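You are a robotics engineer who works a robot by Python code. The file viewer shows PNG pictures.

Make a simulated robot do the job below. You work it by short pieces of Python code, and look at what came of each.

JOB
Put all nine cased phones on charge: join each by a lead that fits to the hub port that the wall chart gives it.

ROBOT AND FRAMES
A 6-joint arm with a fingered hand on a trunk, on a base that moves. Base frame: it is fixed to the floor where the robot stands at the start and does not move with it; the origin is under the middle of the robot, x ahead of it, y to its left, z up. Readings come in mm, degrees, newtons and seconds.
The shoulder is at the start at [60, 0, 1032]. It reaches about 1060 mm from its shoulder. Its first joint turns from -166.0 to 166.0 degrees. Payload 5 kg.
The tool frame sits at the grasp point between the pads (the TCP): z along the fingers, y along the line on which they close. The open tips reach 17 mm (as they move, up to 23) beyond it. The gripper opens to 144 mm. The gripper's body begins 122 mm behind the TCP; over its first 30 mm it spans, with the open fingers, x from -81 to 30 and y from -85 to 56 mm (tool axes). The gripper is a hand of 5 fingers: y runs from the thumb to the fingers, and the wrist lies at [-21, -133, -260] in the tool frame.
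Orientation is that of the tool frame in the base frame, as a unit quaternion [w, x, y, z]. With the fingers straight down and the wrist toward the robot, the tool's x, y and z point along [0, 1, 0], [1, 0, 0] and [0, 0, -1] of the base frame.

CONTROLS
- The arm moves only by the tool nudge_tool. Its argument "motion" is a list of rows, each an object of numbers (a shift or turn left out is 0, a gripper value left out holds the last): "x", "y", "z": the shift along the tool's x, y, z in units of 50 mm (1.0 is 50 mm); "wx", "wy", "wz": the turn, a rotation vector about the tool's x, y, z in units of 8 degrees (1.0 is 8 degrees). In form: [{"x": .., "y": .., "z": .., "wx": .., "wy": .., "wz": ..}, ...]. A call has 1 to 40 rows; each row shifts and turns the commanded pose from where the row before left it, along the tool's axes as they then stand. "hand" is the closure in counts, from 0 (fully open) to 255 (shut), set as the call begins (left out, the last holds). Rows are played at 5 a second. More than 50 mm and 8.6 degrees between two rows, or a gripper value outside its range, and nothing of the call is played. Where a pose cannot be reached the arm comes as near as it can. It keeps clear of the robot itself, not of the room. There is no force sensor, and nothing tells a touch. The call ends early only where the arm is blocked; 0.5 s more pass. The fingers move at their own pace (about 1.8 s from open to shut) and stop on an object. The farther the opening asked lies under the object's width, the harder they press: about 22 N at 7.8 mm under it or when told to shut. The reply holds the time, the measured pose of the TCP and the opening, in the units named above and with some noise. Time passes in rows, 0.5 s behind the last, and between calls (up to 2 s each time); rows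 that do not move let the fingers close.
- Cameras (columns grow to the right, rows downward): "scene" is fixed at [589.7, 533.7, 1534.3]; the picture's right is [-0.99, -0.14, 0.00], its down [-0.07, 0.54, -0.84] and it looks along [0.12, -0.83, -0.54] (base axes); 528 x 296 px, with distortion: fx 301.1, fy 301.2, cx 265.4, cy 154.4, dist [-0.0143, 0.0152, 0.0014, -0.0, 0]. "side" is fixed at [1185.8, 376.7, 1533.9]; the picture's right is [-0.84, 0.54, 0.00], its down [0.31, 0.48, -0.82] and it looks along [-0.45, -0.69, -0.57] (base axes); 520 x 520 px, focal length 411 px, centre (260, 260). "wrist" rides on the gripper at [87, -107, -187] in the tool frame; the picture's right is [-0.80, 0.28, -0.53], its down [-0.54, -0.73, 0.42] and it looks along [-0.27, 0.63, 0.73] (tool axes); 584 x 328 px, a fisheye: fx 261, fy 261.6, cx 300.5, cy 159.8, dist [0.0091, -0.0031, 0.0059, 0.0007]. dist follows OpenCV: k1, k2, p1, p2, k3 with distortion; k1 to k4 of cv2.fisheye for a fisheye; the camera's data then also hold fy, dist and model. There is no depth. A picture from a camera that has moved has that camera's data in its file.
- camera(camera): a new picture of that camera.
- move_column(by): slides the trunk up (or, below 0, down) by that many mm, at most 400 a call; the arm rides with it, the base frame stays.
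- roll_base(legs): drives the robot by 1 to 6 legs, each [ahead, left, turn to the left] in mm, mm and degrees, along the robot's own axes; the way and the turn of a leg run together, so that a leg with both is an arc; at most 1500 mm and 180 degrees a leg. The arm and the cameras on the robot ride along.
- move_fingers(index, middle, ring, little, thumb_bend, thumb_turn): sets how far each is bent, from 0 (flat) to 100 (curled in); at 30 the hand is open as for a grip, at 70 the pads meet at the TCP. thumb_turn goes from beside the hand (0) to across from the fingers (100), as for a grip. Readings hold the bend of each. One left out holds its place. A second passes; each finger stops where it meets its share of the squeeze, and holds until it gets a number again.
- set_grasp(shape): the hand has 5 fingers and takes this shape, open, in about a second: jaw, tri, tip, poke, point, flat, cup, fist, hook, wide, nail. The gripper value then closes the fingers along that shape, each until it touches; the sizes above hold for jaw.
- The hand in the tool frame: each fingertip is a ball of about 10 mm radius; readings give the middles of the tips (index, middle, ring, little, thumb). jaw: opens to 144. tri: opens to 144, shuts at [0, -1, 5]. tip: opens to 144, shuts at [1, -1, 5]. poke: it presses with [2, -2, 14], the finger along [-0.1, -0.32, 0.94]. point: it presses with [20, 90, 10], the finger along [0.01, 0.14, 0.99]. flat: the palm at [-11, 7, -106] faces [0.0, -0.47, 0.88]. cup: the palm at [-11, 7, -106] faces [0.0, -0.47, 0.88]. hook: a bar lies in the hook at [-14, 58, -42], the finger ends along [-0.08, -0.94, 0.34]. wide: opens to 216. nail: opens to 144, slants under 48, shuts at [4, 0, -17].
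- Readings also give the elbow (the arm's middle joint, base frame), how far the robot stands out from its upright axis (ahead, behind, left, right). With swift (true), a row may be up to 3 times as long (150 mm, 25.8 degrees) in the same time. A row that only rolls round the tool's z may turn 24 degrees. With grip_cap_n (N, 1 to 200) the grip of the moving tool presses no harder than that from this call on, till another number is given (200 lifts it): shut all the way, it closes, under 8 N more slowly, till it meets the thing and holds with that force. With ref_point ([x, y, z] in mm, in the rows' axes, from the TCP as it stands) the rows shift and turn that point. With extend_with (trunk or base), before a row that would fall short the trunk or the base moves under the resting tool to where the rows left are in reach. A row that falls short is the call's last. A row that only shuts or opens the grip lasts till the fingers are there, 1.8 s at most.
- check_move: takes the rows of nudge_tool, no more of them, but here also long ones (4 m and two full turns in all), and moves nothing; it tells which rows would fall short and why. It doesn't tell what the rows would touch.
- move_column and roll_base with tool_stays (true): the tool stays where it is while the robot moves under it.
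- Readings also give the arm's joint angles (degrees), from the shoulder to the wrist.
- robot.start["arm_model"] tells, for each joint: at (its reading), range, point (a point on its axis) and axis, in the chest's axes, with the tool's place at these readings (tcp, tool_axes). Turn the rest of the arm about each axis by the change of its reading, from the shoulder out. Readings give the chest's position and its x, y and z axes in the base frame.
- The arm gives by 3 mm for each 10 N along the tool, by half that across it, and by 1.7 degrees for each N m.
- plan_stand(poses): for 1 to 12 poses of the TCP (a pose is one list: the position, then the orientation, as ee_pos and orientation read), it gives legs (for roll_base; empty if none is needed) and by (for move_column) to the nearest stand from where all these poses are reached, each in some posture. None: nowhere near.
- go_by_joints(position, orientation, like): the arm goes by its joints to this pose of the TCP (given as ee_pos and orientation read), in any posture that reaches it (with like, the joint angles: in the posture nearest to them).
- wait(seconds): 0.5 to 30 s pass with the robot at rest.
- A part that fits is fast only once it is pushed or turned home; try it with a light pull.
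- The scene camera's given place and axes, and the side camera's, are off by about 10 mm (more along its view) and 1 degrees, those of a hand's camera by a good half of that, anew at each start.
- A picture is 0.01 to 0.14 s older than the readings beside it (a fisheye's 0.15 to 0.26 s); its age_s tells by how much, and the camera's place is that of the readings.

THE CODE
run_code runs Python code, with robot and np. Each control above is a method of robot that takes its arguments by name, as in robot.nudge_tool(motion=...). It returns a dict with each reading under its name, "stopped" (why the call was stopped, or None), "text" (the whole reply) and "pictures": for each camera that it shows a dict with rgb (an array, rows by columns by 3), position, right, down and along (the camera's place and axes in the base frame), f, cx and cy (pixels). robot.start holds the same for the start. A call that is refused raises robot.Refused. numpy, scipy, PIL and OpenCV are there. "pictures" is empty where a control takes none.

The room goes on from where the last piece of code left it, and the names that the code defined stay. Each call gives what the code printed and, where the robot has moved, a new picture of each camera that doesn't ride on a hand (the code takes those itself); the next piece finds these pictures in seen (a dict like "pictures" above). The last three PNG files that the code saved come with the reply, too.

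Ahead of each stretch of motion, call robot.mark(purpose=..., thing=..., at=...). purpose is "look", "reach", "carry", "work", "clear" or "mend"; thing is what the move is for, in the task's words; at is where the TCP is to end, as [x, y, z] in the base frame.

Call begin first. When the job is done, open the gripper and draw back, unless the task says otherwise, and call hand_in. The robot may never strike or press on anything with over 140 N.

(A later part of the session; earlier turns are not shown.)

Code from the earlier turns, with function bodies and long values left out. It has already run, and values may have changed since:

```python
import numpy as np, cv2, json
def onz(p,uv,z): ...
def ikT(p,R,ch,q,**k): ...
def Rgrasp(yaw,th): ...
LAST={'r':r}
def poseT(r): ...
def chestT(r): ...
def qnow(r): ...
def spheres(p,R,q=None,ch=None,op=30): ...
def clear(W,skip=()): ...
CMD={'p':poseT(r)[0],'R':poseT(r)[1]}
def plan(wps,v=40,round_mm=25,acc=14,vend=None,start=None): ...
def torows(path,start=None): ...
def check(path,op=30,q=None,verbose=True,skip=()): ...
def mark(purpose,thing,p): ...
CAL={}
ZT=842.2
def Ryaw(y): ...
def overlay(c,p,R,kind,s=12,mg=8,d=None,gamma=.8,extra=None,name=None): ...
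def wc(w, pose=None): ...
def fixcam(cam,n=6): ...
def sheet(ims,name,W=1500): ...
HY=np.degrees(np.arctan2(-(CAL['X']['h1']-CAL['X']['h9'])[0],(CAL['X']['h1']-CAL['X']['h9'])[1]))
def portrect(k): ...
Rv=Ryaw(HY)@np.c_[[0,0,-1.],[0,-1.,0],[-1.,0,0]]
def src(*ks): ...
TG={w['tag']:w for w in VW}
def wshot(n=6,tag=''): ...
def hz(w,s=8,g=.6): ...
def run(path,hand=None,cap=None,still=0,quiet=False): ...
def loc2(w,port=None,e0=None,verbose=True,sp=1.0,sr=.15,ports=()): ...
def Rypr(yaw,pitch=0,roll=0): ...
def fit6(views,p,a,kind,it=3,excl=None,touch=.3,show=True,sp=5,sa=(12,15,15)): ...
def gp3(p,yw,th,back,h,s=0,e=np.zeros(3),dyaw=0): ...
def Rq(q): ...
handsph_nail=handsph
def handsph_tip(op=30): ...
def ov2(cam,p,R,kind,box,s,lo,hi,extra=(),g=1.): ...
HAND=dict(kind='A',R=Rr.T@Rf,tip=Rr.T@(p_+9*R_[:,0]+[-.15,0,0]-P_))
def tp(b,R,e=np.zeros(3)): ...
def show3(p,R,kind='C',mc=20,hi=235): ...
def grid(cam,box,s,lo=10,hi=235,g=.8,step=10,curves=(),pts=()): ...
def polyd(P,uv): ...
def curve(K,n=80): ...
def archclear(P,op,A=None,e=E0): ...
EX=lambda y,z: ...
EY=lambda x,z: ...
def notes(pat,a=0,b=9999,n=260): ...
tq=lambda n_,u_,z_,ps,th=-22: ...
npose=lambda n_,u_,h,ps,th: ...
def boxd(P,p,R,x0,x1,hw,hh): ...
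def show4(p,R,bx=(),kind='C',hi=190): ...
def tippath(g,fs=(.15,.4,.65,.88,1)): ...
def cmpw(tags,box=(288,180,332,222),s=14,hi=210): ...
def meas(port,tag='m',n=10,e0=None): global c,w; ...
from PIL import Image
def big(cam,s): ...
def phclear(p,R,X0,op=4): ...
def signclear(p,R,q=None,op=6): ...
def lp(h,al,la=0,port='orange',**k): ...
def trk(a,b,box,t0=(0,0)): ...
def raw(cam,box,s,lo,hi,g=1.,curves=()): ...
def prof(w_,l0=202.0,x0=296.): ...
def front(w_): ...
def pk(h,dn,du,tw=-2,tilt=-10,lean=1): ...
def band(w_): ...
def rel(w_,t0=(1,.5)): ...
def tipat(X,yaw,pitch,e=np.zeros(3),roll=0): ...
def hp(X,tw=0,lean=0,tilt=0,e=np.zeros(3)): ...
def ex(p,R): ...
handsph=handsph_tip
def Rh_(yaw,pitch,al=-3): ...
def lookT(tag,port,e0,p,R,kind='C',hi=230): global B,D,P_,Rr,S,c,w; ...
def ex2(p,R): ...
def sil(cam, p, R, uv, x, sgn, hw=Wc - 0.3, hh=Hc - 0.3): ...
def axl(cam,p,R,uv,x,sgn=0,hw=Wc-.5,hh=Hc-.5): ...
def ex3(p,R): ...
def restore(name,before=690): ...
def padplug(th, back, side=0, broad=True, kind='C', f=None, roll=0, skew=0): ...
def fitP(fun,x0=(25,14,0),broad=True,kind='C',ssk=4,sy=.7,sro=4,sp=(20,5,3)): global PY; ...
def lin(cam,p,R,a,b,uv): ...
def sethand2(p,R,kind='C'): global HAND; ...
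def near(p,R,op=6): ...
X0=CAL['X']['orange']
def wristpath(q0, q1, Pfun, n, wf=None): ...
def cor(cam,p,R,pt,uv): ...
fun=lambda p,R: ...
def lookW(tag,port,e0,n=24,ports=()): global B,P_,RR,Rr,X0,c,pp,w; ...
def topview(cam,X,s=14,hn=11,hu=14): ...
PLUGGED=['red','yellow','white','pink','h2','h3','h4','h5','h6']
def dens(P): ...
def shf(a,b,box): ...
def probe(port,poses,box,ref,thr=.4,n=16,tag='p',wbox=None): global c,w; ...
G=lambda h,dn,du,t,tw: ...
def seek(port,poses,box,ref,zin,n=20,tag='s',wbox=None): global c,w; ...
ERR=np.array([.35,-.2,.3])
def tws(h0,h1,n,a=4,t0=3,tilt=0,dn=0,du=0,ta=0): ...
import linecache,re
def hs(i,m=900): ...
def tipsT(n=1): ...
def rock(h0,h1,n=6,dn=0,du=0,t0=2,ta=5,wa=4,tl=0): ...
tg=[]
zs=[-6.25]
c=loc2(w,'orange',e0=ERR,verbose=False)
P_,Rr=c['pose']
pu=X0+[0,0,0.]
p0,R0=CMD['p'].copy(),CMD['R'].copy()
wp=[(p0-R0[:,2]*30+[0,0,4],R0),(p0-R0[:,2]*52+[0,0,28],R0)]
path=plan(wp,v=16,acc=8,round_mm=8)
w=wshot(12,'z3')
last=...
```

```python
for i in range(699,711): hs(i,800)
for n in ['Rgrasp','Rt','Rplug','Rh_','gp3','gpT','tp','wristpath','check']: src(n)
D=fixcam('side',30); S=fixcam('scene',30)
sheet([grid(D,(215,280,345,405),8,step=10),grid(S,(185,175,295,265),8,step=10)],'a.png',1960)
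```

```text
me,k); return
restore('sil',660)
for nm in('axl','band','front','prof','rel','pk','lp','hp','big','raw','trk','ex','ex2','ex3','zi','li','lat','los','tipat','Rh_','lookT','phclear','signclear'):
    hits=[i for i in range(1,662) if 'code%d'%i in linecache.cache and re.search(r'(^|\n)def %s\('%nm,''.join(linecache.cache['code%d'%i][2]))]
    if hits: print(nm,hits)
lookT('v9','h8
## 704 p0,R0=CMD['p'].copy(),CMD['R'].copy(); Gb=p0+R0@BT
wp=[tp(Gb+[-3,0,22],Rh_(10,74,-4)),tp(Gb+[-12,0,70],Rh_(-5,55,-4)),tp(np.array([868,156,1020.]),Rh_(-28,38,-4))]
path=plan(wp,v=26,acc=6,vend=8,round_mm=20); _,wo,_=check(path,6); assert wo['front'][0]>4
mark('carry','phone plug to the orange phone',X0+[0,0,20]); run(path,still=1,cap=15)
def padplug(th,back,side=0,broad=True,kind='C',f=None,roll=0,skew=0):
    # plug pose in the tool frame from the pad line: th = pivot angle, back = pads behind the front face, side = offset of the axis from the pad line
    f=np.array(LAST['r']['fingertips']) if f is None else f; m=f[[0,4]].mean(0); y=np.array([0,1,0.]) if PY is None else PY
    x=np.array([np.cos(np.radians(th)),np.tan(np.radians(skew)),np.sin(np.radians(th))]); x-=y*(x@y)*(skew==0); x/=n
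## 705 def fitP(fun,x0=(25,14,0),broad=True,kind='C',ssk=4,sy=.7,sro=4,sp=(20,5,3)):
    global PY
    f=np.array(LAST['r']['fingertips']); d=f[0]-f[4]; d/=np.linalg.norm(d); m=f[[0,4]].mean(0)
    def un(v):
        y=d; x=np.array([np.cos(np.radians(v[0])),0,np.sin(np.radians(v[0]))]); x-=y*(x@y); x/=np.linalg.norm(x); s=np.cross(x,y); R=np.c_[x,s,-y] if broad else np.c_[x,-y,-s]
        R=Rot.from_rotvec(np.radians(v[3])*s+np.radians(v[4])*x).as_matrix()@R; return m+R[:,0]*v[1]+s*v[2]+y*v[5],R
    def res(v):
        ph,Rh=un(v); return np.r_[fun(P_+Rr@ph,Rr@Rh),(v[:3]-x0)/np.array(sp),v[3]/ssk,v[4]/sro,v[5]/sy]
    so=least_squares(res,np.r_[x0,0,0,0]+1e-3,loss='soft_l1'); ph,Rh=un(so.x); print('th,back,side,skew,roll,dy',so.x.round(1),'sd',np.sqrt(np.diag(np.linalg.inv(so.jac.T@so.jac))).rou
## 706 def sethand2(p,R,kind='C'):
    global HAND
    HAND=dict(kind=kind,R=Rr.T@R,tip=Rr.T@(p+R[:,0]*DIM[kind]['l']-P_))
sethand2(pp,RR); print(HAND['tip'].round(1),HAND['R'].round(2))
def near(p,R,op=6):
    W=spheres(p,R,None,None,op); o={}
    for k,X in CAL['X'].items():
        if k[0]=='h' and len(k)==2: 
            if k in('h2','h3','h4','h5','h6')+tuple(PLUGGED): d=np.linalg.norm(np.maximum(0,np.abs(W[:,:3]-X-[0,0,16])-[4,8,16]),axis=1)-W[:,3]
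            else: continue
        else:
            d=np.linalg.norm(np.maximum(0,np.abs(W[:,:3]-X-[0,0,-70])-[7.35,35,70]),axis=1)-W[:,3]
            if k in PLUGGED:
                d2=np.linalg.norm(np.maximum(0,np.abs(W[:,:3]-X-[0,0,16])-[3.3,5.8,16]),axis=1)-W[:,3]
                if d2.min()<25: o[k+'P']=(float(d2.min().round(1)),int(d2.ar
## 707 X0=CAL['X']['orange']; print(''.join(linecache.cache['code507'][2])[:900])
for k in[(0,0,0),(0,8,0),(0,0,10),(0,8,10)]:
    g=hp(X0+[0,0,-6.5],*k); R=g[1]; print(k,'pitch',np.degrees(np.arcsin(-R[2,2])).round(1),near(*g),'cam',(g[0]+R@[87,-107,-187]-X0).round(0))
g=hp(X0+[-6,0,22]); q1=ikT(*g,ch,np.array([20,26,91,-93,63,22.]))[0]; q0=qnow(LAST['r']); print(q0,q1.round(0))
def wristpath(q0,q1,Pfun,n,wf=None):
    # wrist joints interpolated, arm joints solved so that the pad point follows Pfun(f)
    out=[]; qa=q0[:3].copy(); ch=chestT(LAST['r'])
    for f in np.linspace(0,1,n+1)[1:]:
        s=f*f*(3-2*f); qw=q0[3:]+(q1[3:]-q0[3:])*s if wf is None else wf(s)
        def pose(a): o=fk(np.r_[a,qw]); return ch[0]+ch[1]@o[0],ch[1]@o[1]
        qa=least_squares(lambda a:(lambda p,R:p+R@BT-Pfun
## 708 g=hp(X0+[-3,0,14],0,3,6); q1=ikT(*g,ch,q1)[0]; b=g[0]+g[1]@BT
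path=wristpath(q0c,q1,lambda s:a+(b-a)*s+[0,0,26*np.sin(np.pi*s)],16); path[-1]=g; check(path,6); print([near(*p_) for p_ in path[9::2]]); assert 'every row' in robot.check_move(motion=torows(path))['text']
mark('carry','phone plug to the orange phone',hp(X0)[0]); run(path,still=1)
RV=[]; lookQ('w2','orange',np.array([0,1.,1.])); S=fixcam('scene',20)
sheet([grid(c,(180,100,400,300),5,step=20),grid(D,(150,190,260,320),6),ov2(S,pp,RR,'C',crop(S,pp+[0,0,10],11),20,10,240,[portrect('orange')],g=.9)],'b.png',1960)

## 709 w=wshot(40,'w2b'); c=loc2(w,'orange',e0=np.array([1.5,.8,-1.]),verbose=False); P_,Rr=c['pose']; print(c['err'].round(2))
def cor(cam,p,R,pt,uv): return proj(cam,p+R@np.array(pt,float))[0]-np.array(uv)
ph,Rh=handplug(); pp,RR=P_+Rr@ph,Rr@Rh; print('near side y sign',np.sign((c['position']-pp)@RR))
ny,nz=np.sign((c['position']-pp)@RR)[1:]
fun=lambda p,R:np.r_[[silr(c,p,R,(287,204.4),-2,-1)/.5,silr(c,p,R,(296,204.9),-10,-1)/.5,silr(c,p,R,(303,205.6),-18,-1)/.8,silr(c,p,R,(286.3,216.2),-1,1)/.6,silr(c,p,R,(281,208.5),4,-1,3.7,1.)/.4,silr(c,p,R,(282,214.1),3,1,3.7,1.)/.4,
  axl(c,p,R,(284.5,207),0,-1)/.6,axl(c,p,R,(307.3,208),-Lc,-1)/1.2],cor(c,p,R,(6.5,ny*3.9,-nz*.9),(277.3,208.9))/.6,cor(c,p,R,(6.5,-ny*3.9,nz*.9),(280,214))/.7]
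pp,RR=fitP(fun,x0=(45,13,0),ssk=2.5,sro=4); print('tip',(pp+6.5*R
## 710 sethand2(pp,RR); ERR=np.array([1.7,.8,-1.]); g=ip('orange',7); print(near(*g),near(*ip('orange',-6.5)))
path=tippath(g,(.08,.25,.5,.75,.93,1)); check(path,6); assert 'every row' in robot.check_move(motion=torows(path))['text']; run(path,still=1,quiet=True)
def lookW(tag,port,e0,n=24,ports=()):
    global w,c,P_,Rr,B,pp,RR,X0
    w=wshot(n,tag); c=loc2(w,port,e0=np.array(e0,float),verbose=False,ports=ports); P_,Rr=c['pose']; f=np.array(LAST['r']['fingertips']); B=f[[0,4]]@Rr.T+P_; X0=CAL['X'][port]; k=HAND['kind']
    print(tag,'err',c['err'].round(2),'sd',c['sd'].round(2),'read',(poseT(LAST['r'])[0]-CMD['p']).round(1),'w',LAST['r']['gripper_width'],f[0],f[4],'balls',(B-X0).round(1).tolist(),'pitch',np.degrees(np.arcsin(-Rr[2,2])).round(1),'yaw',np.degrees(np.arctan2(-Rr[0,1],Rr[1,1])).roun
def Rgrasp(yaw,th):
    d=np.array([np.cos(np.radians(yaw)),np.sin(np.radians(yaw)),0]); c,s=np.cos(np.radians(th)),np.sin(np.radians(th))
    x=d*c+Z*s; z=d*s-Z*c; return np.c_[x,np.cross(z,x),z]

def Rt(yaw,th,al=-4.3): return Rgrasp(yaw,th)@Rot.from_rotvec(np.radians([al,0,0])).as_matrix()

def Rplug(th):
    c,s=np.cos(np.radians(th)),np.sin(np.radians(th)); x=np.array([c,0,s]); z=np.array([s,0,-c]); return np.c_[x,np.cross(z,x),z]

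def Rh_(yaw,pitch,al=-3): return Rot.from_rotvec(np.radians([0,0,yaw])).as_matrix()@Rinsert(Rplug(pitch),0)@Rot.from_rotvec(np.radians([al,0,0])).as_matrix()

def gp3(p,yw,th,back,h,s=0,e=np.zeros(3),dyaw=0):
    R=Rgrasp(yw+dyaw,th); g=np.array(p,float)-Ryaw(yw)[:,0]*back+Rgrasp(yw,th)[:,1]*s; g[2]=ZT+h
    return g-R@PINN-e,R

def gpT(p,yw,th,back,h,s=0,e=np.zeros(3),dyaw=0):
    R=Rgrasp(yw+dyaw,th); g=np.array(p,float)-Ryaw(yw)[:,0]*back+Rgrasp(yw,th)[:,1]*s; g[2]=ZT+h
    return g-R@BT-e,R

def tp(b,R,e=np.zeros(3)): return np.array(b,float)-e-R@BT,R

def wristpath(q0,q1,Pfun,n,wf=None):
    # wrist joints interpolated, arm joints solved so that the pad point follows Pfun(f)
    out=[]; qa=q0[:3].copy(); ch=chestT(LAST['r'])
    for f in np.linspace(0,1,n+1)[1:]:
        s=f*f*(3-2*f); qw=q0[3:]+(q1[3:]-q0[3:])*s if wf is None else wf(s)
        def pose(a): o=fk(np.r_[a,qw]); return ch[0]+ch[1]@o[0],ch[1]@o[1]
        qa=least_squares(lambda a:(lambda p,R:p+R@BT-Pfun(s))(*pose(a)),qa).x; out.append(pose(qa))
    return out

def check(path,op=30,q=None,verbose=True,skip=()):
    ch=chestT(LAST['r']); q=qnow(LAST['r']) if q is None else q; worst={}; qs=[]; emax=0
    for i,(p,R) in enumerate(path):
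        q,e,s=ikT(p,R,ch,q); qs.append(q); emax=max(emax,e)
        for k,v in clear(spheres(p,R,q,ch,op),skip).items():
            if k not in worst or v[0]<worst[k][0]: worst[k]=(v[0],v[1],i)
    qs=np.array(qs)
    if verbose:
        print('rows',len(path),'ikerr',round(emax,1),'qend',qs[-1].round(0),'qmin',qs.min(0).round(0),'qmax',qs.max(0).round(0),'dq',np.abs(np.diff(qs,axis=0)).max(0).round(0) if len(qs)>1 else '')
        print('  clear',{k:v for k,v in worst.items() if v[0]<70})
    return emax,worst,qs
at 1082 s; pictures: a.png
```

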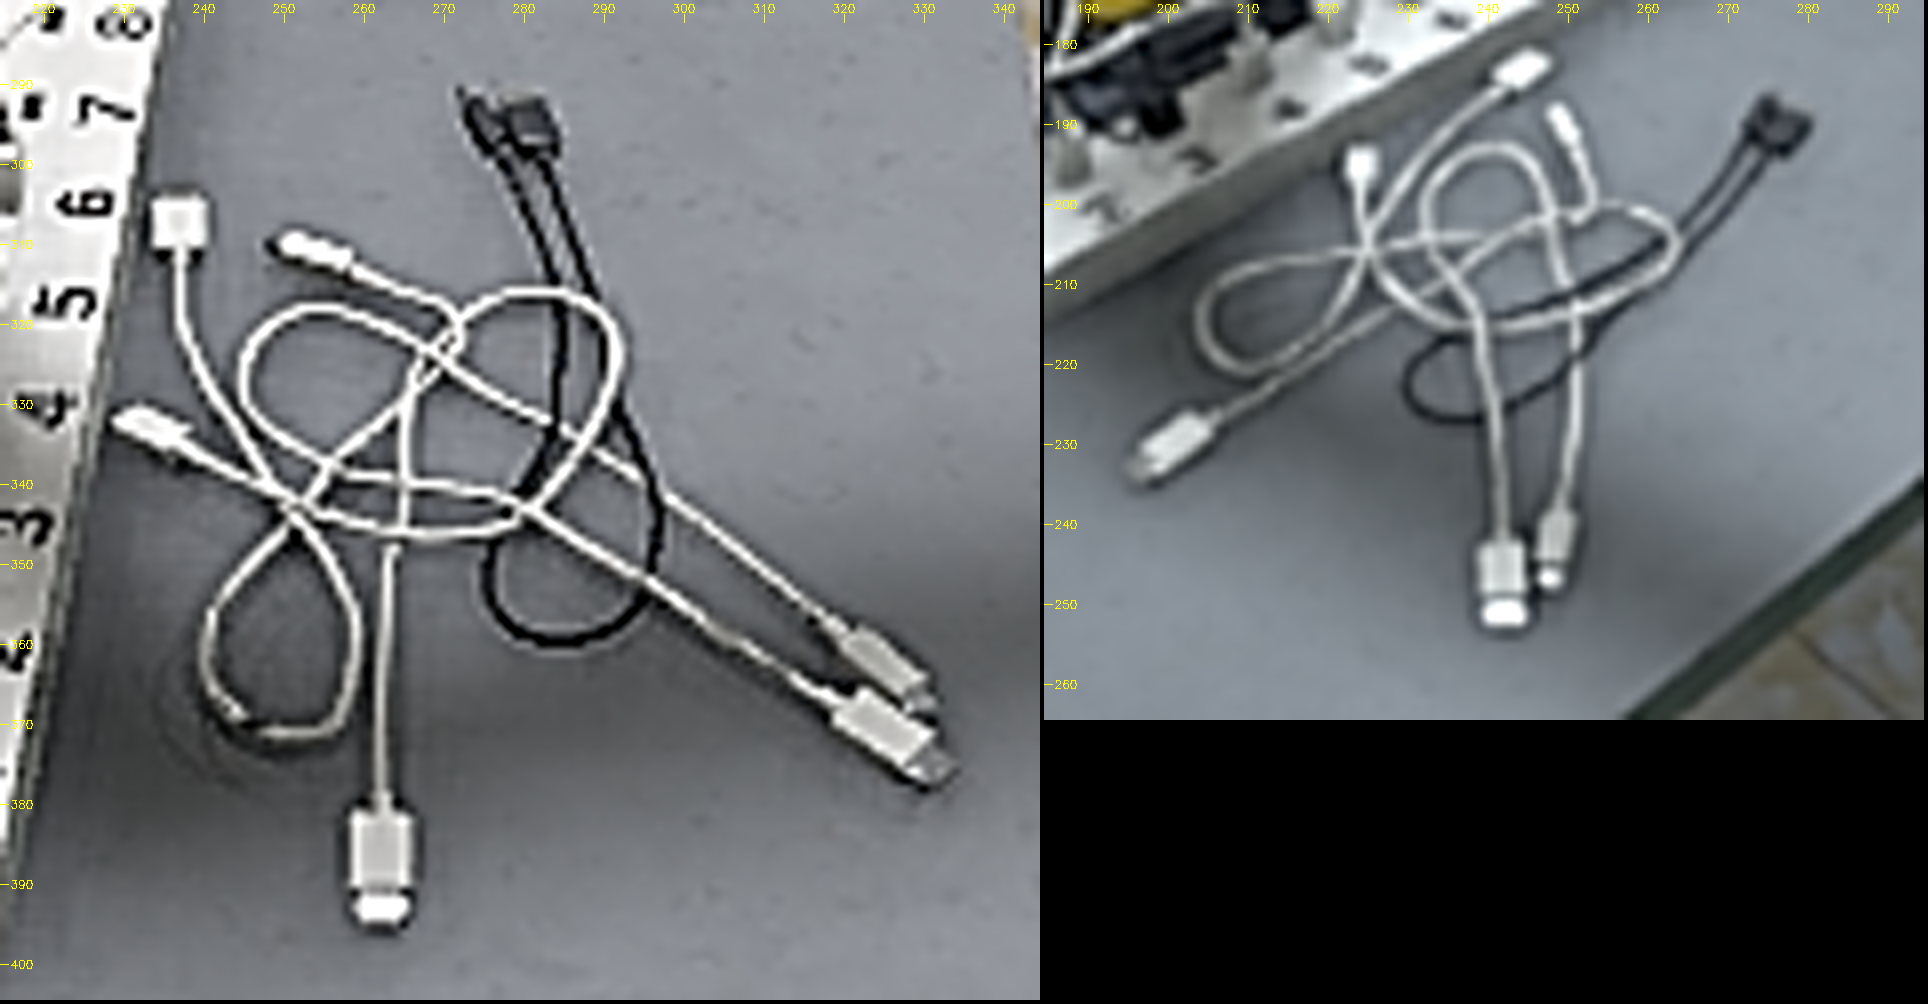

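```python
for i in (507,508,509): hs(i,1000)
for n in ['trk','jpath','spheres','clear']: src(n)
for k in('black','green','blue'):
    for th in(35,48,60):
        R=Rh_(-90,th,-3); g=tp(CAL['X'][k]+[0,0,13],R); q,e_,_=ikT(*g,chestT(LAST['r']),qnow(LAST['r'])); print(k,th,q.round(0),round(e_,1),{a:b[0] for a,b in clear(spheres(*g,q,chestT(LAST['r']),6)).items() if b[0]<50},{a:b[0] for a,b in clear(spheres(*g,q,chestT(LAST['r']),20)).items() if a=='wall'})
```

```text
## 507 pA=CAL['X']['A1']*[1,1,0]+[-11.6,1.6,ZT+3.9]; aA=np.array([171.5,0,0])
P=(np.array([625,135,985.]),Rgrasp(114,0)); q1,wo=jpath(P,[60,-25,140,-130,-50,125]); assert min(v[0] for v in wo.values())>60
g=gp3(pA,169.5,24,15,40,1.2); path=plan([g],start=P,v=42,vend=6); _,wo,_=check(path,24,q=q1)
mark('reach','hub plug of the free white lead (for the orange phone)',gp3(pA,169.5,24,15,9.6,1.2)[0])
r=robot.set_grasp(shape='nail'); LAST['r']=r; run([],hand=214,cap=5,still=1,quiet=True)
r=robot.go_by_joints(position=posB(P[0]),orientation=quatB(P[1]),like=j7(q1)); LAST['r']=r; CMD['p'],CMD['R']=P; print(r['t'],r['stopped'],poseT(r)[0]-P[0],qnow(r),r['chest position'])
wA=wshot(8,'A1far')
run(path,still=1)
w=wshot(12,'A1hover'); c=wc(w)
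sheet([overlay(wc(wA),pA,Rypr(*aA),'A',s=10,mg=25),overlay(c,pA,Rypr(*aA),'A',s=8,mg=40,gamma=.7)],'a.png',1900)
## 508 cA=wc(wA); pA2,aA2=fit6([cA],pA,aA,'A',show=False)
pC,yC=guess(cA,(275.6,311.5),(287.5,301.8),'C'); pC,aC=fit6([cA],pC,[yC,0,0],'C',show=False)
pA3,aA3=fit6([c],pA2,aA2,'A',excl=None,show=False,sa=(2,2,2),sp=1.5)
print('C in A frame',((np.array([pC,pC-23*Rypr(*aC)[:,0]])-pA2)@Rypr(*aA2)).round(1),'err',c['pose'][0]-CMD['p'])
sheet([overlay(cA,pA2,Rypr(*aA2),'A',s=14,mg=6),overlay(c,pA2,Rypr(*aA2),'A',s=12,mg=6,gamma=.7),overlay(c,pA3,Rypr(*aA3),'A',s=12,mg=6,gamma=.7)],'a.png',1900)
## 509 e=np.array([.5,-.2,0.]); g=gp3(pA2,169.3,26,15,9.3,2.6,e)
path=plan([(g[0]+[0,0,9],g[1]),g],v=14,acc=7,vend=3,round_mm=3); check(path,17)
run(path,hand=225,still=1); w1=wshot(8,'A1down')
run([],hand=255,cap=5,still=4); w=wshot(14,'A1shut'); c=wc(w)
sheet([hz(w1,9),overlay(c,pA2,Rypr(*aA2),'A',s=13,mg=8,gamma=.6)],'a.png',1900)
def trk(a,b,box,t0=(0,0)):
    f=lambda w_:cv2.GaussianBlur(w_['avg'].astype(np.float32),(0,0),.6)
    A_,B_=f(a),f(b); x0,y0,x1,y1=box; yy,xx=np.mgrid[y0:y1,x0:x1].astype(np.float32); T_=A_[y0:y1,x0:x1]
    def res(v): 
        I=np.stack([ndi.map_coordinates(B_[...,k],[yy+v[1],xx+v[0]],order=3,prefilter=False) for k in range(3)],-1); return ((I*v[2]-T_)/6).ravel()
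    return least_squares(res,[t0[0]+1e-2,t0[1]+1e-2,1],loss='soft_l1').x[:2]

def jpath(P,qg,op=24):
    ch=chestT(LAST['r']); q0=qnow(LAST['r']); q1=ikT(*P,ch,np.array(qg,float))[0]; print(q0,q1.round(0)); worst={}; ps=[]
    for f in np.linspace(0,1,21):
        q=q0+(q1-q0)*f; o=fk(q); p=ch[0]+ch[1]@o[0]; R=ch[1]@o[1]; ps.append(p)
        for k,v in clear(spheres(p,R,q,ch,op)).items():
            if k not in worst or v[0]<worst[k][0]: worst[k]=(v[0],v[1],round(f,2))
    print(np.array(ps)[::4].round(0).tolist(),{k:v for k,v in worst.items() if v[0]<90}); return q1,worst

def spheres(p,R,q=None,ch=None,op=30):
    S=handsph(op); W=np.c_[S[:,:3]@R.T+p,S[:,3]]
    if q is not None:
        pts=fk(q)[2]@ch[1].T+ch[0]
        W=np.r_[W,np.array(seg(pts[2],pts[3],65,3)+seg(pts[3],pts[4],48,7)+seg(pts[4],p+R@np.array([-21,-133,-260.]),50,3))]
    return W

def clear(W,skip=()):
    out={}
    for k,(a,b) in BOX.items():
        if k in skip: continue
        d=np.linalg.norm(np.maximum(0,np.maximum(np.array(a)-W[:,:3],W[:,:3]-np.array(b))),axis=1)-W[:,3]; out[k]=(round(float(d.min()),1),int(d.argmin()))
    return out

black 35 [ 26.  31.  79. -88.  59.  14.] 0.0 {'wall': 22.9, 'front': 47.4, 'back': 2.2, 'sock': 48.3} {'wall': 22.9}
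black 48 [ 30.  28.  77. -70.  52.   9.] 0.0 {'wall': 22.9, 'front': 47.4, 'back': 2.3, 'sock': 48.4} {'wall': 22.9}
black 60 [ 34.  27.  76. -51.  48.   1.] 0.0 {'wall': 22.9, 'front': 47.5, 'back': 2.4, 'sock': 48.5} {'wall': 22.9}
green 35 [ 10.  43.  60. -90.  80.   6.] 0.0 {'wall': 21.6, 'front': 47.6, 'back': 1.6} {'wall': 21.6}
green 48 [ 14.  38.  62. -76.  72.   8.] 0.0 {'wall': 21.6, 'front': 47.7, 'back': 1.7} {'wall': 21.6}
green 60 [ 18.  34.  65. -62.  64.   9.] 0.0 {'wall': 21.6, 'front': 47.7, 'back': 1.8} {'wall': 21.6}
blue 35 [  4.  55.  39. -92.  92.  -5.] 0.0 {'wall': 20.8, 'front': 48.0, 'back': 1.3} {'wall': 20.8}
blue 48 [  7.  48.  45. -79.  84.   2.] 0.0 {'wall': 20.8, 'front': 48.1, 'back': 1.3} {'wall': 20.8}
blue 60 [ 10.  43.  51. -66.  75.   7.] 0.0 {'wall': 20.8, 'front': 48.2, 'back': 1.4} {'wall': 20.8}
at 1082 s; pictures: none, as the robot has not moved
```

```python
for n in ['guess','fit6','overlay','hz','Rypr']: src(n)
pf=onz(D,[(249.5,309.6)],ZT+6)[0]; pr=onz(D,[(258.3,312.3)],ZT+6)[0]; pf2=onz(S,[(248.3,187.5)],ZT+6)[0]; pr2=onz(S,[(250.5,192.5)],ZT+6)[0]; print(pf.round(0),pr.round(0),pf2.round(0),pr2.round(0))
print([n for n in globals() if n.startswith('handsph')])
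pC=np.array([780,240,ZT+5.8]); yC=-25
g=gp3(pC,yC,10,14,42); p0=CMD['p'].copy()
wp=[(np.array([880,200,1100.]),Rgrasp(80,-30)),(np.array([770,230,1040.]),Rgrasp(25,-2)),g]; path=plan(wp,v=45,vend=6,round_mm=50); e_,wo,qs=check(path,24); print(qs[::3].round(0)); print(robot.check_move(motion=torows(path))['text'][:400])
```

```text
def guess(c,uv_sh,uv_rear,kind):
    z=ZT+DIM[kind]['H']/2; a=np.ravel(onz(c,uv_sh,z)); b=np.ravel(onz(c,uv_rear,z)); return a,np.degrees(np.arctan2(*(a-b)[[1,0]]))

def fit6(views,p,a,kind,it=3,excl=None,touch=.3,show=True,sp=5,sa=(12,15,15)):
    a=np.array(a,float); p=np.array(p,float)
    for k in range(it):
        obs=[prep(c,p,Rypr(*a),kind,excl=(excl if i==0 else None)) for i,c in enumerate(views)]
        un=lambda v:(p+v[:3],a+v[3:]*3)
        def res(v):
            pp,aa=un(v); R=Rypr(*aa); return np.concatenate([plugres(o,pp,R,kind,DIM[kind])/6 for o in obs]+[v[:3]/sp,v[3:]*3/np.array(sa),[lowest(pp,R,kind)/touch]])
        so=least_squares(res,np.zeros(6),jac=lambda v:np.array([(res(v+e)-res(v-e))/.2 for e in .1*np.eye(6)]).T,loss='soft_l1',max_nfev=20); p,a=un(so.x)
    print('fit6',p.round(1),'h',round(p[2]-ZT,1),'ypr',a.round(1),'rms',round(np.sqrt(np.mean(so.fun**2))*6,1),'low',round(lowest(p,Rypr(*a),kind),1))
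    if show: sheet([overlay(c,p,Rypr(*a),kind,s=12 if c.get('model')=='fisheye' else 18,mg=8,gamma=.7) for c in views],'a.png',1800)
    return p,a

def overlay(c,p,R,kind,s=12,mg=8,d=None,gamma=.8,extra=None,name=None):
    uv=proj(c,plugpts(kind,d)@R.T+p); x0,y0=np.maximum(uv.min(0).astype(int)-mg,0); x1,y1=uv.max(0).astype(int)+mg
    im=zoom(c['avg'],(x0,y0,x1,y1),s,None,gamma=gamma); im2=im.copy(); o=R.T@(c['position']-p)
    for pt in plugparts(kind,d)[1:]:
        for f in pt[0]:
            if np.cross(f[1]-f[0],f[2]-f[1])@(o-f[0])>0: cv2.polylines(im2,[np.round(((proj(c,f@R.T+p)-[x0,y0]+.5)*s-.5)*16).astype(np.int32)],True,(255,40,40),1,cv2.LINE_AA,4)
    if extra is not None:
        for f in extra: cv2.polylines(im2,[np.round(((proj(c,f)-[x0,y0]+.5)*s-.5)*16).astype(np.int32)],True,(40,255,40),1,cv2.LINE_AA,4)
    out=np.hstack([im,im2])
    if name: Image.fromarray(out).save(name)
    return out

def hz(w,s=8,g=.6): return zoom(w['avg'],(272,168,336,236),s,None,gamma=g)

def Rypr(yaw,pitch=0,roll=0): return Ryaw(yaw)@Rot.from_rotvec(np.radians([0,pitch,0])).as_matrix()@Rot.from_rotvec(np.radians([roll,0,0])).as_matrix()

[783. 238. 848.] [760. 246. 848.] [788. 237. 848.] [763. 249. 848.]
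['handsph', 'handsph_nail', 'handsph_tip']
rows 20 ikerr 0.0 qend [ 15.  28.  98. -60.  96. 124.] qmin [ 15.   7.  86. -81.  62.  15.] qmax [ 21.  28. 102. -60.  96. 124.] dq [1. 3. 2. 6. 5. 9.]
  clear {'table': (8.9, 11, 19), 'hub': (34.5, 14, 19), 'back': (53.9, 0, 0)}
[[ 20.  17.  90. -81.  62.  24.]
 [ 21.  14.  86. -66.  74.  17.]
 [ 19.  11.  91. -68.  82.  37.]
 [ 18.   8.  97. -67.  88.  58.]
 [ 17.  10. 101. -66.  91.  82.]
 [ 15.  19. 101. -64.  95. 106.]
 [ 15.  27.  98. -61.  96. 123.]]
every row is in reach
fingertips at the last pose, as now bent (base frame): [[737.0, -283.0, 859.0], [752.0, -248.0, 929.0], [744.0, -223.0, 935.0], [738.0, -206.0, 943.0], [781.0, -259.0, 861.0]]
at 1082 s; pictures: scene, side
```

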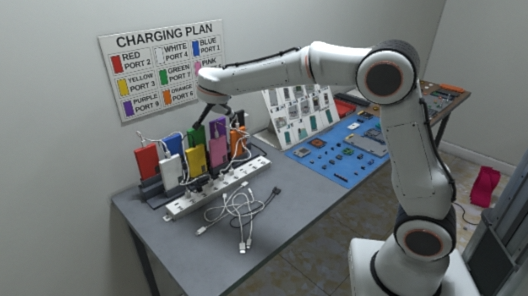

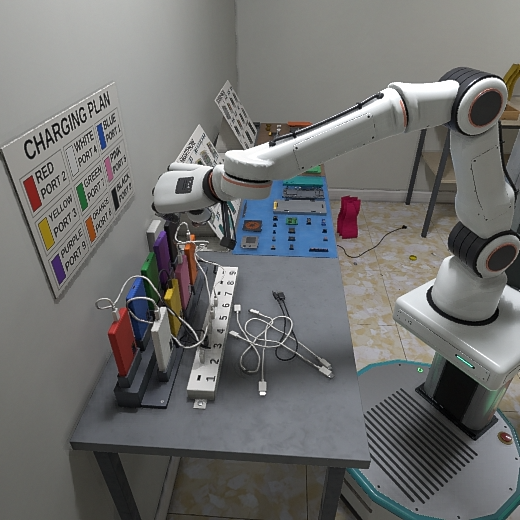

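```python
pC=np.array([782,238.5,ZT+5.8]); yC=-23
mark('reach','phone plug of a free white lead (for the black phone)',gp3(pC,yC,10,14,8.5)[0])
def shape(s):
    global handsph
    r=robot.set_grasp(shape=s); LAST['r']=r; handsph=handsph_nail if s=='nail' else handsph_tip
g=gp3(pC,yC,10,14,42); wp[-1]=g; path=plan(wp,v=45,vend=6,round_mm=50)
run(path[:6],quiet=True); shape('nail'); run(path[6:],hand=212,cap=5,still=1,quiet=True)
w=wshot(12,'C3h'); c=wc(w); print((c['pose'][0]-CMD['p']).round(1),LAST['r']['gripper_width'])
try: pC3,aC3=fit6([c],pC,[yC,0,90],'C',show=False)
except Exception as ex_: print(ex_); pC3,aC3=pC,[yC,0,90]
sheet([overlay(c,pC3,Rypr(*aC3),'C',s=12,mg=20,gamma=.8),cv2.resize(np.clip(w['avg'],0,255).astype(np.uint8),None,fx=2.4,fy=2.4,interpolation=cv2.INTER_CUBIC)],'a.png',1900)
```

```text
[-0.1 -1.4 -0.6] 25.6
fit6 [786.7 242.1 864. ] h 21.8 ypr [ -3.2 -50.1  77.5] rms 16.0 low -0.1
at 1088 s; pictures: scene, side, a.png
```

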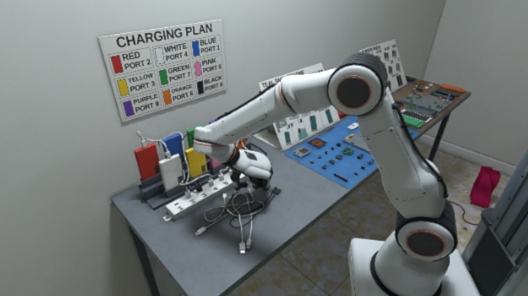

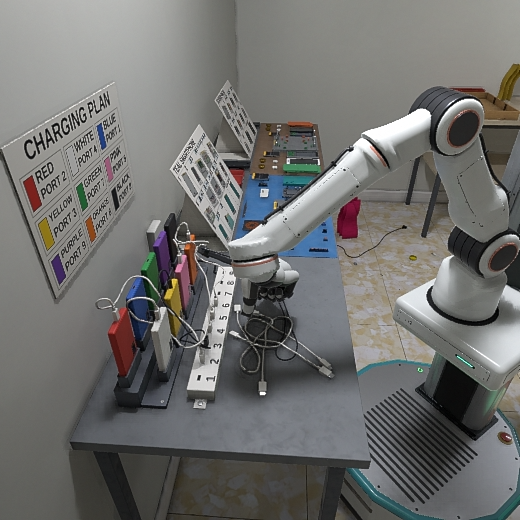

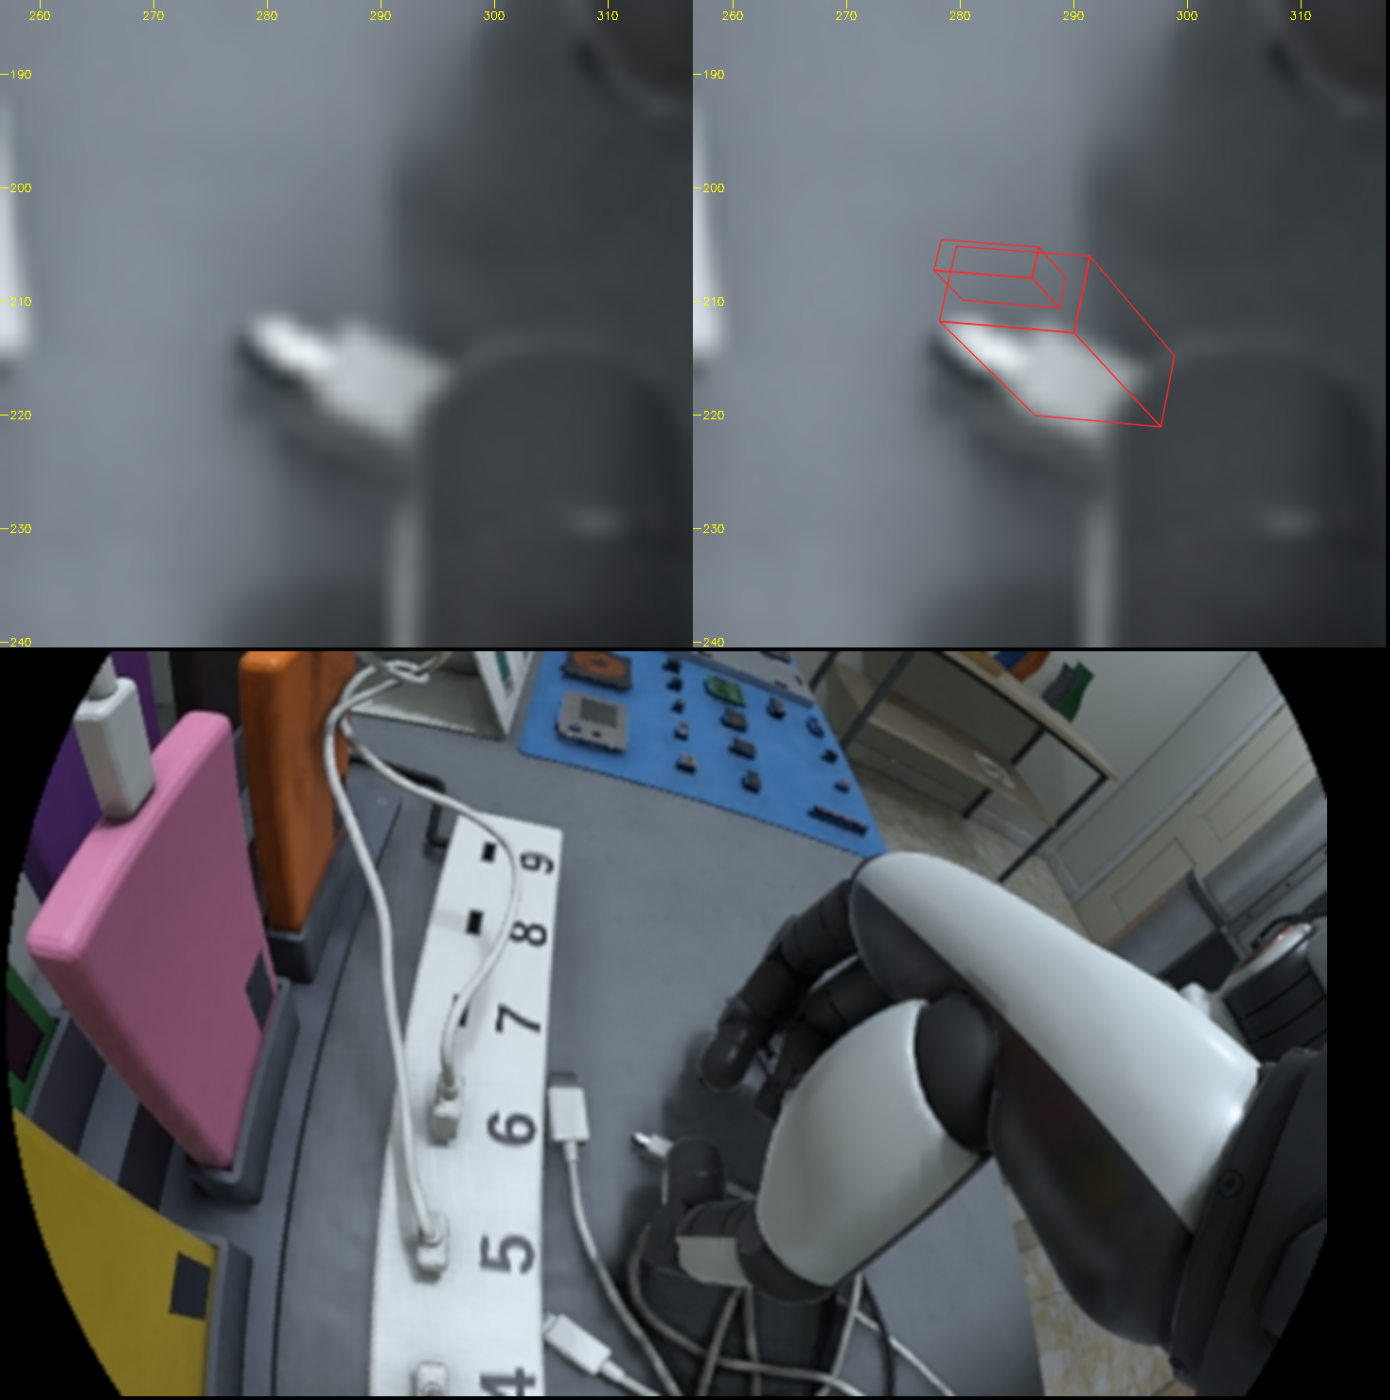

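```python
a=onz(c,[(279.3,212.4),(285.,215.4)],ZT+9.8); print(a.round(1),np.degrees(np.arctan2(*(a[0]-a[1])[[1,0]])))
pC=np.r_[a[1][:2],ZT+5.8]; yC=-22; o1=overlay(c,pC,Rypr(yC,0,90),'C',s=10,mg=8,gamma=.8)
assert np.linalg.norm(pC[:2]-[782,238.5])<7
e=np.array([0,-1.4,0.]); g=gp3(pC,yC,10,13,7.6,0,e)
path=plan([(g[0]+[0,0,12],g[1]),g],v=14,acc=7,vend=3,round_mm=3); check(path,22)
run(path,hand=218,still=1,quiet=True); w1=wshot(8,'C3d')
run([],hand=255,cap=6,still=4,quiet=True); w=wshot(14,'C3s'); c=wc(w); print(LAST['r']['gripper_width'],LAST['r']['fingertips'])
sheet([o1,overlay(wc(w1),pC,Rypr(yC,0,90),'C',s=10,mg=12,gamma=.6),overlay(c,pC,Rypr(yC,0,90),'C',s=10,mg=12,gamma=.6)],'a.png',1900)
```

```text
[[787.7 241.  852. ]
 [782.2 243.6 852. ]] -24.86080200849385
rows 5 ikerr 0.0 qend [ 15.  30. 100. -59.  90. 127.] qmin [ 15.  28.  99. -60.  90. 124.] qmax [ 15.  30. 100. -59.  93. 127.] dq [0. 1. 0. 0. 1. 1.]
  clear {'table': (-4.8, 0, 4), 'hub': (21.6, 14, 2), 'front': (58.3, 76, 4)}
5.0 [[5.0, 10.2, -16.0], [-12.2, -5.6, -71.9], [-35.1, -9.8, -81.5], [-51.0, -10.4, -91.3], [3.0, -15.1, -19.6]]
at 1091 s; pictures: scene, side, a.png
```

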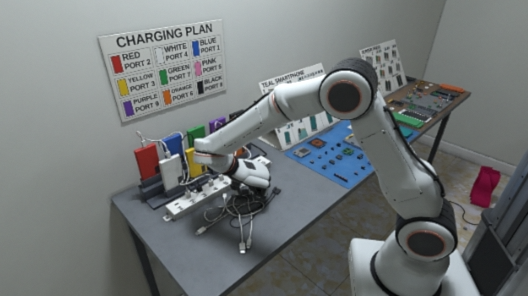

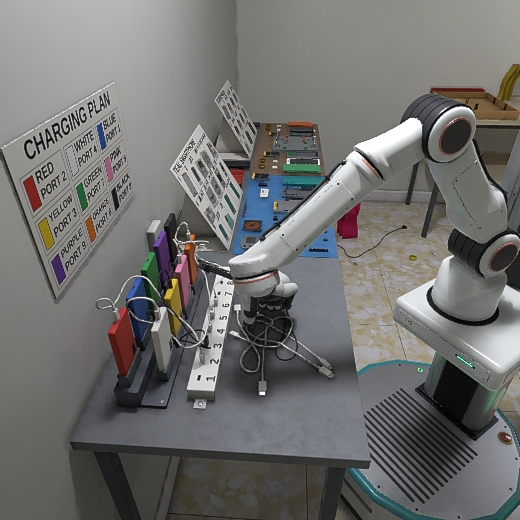

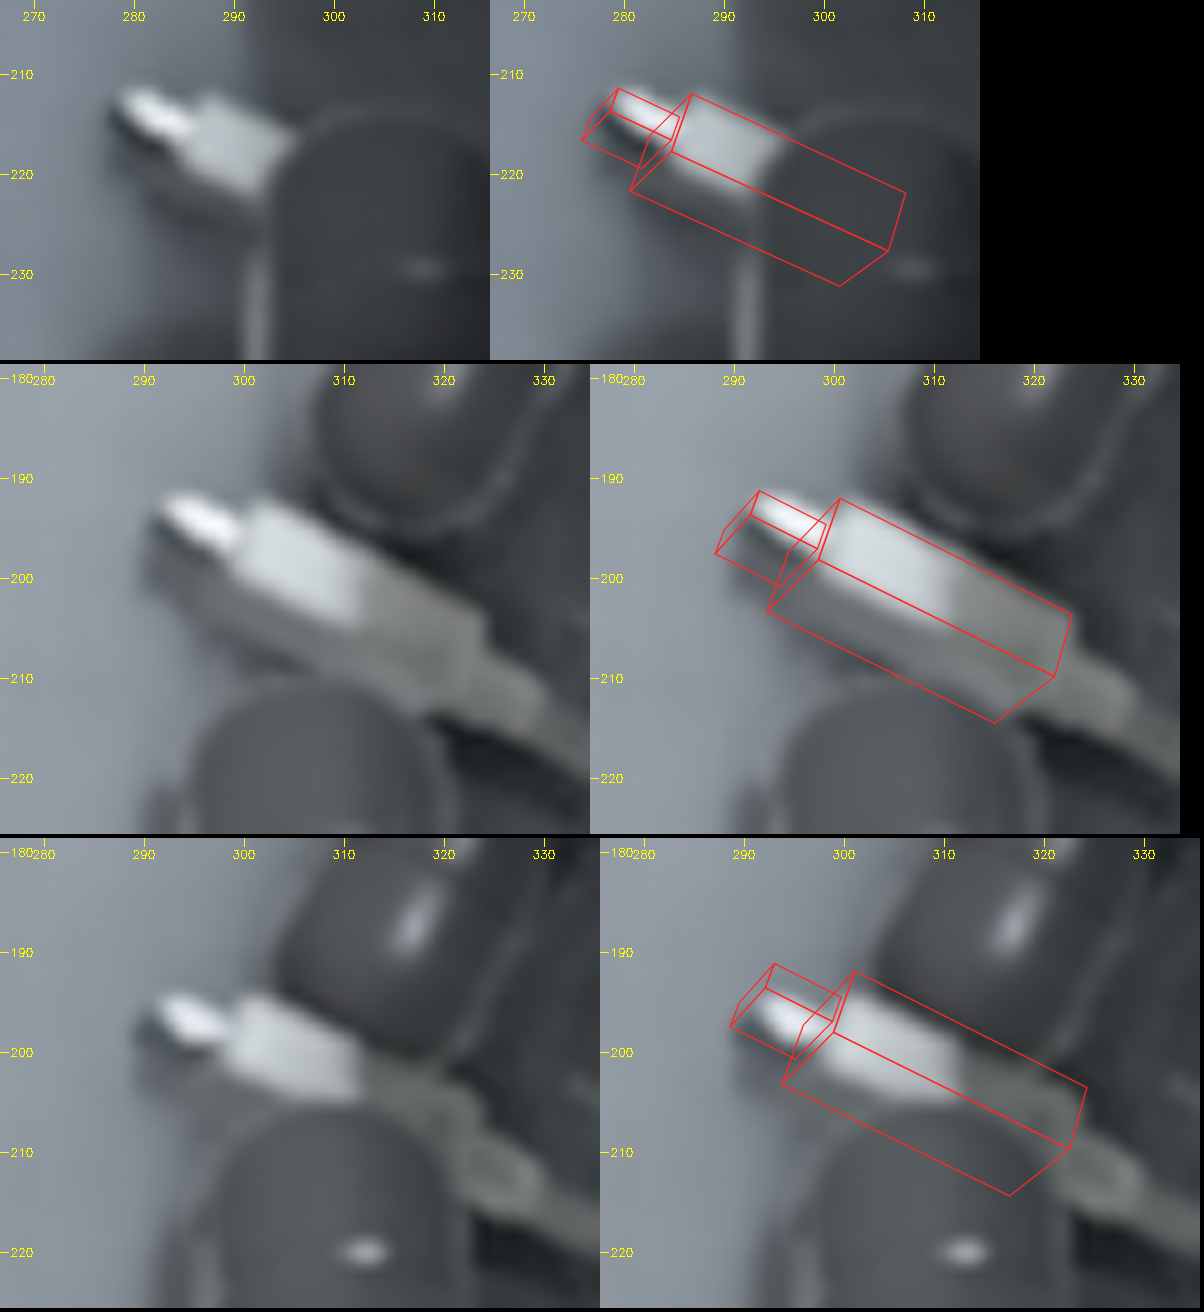

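```python
P_,Rr=c['pose']; f=np.array(LAST['r']['fingertips']); print('balls h',((f[[0,4]]@Rr.T+P_)[:,2]-ZT).round(1))
p0,R0=CMD['p'].copy(),CMD['R'].copy()
wp=[(p0+[-2,1,35],R0),(np.array([745,265,960.]),Rgrasp(-5,8)),(np.array([730,290,1075.]),Rgrasp(30,6))]
path=plan(wp,v=24,acc=6,vend=8,round_mm=30); check(path,6)
mark('carry','white lead for the black phone: out of the pile, its phone plug over the table\'s end',[640,655,ZT-8]); run(path,cap=9,still=2,quiet=True)
w=wshot(10,'C3l'); c=wc(w); D=fixcam('side',14); S=fixcam('scene',14); print(LAST['r']['gripper_width'],LAST['r']['fingertips'][0],LAST['r']['fingertips'][4])
sheet([grid(D,(205,215,355,405),5,step=20),grid(S,(170,100,310,265),5,step=20),hz(w,7)],'a.png',1960)
```

```text
balls h [ 7.9 11. ]
rows 17 ikerr 0.0 qend [ 10.  -4. 107. -64.  87.  74.] qmin [ 10.  -4.  99. -66.  87.  74.] qmax [ 15.  30. 108. -60.  95. 126.] dq [1. 3. 1. 1. 2. 4.]
  clear {'table': (1.1, 0, 0), 'hub': (24.7, 14, 0), 'front': (62.0, 76, 0)}
3.7 [5.0, 10.2, -16.0] [2.9, -15.5, -18.1]
at 1096 s; pictures: scene, side, a.png
```

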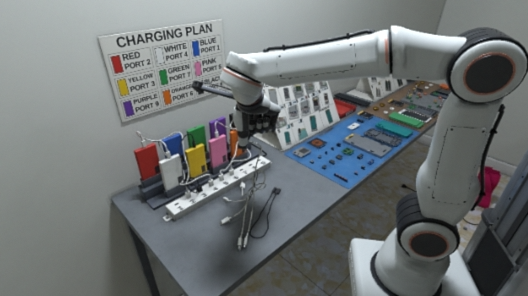

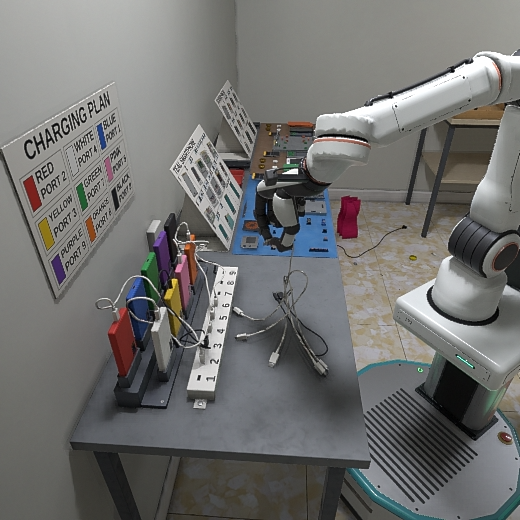

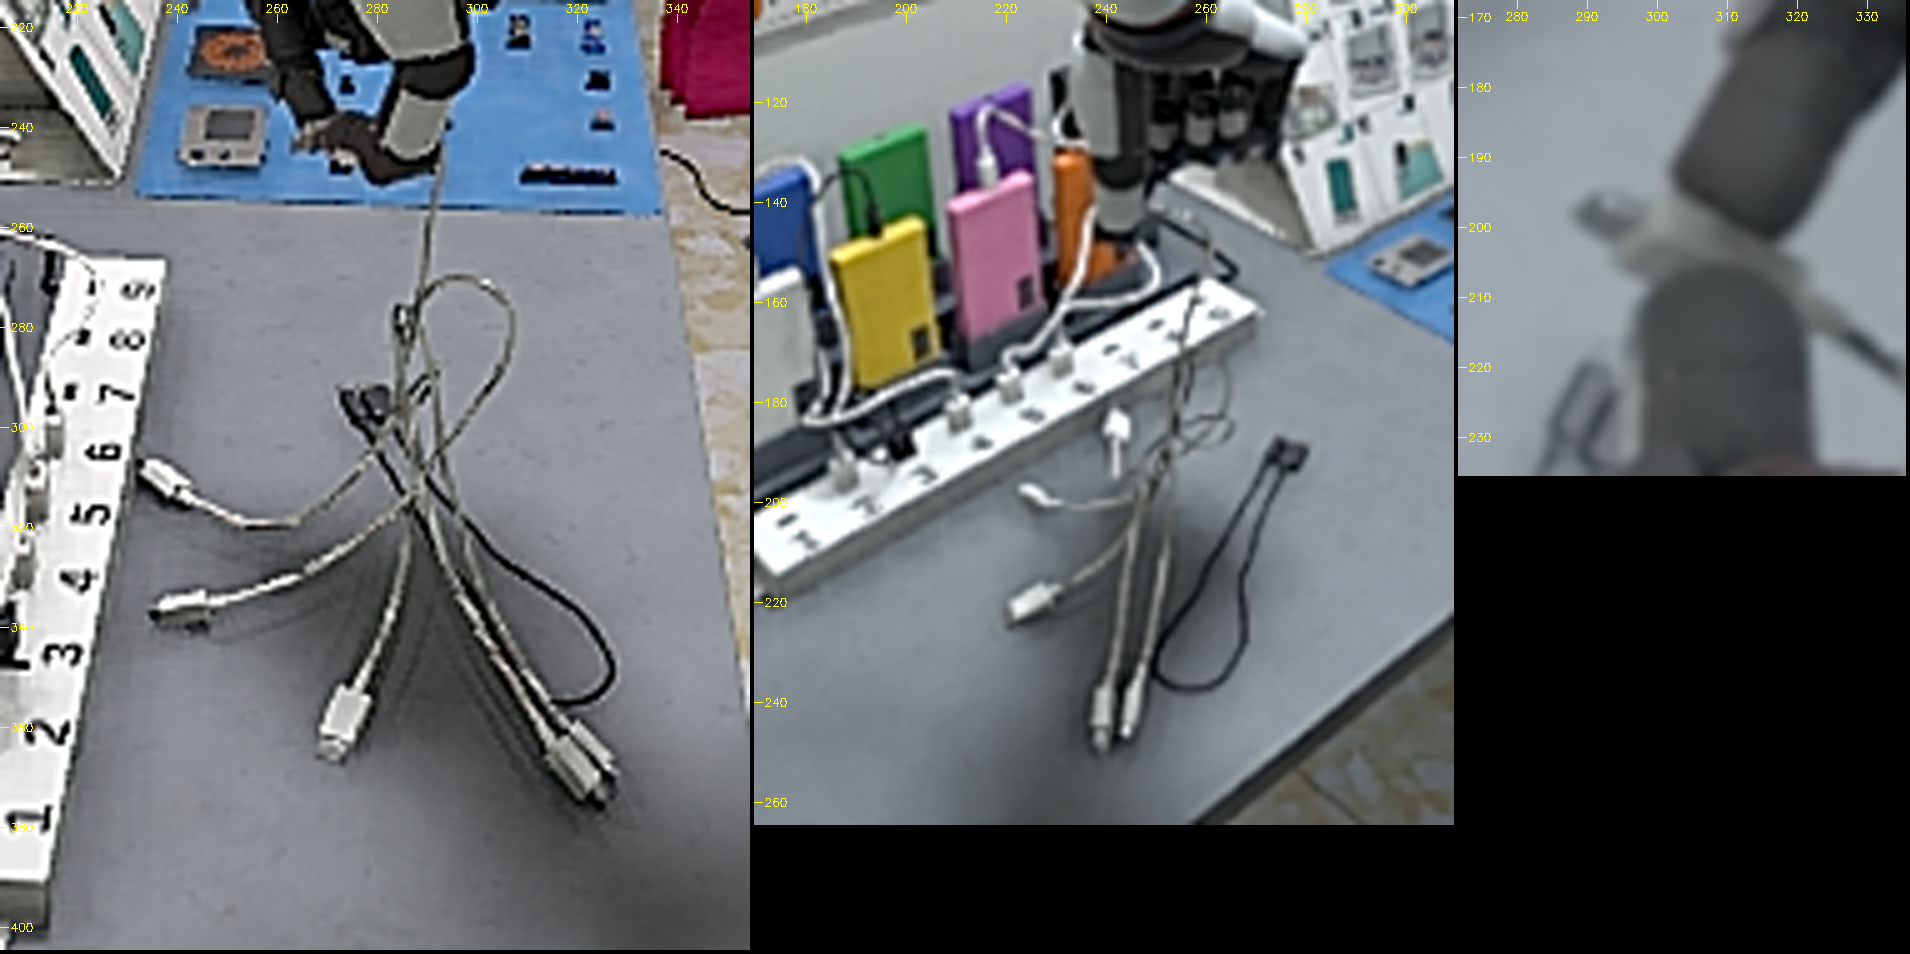

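```python
def pile(tag,b1=(205,150,355,405),b2=(170,60,310,265),s=4.):
    global w,c,D,S
    w=wshot(10,tag); c=wc(w); D=fixcam('side',16); S=fixcam('scene',16); print(LAST['r']['gripper_width'],LAST['r']['fingertips'][0],LAST['r']['fingertips'][4])
    sheet([grid(D,b1,int(s),step=20),grid(S,b2,int(s)+1,step=20),grid(c,(190,150,350,328),4,step=20)],'a.png',1960)
wp=[(np.array([735,290,1120.]),Rgrasp(42,0)),(np.array([740,290,1165.]),Rgrasp(55,-8))]
path=plan(wp,v=16,acc=8,vend=8,round_mm=30); check(path,6); run(path,still=2,quiet=True); pile('C3m')
```

```text
rows 12 ikerr 0.0 qend [ 11.  -2.  92. -65.  94.  34.] qmin [ 10.  -4.  92. -65.  87.  34.] qmax [ 11.  -2. 107. -63.  94.  72.] dq [0. 0. 1. 0. 1. 4.]
  clear {}
3.0 [5.0, 10.2, -16.0] [2.9, -15.5, -18.1]
at 1099 s; pictures: scene, side, a.png
```

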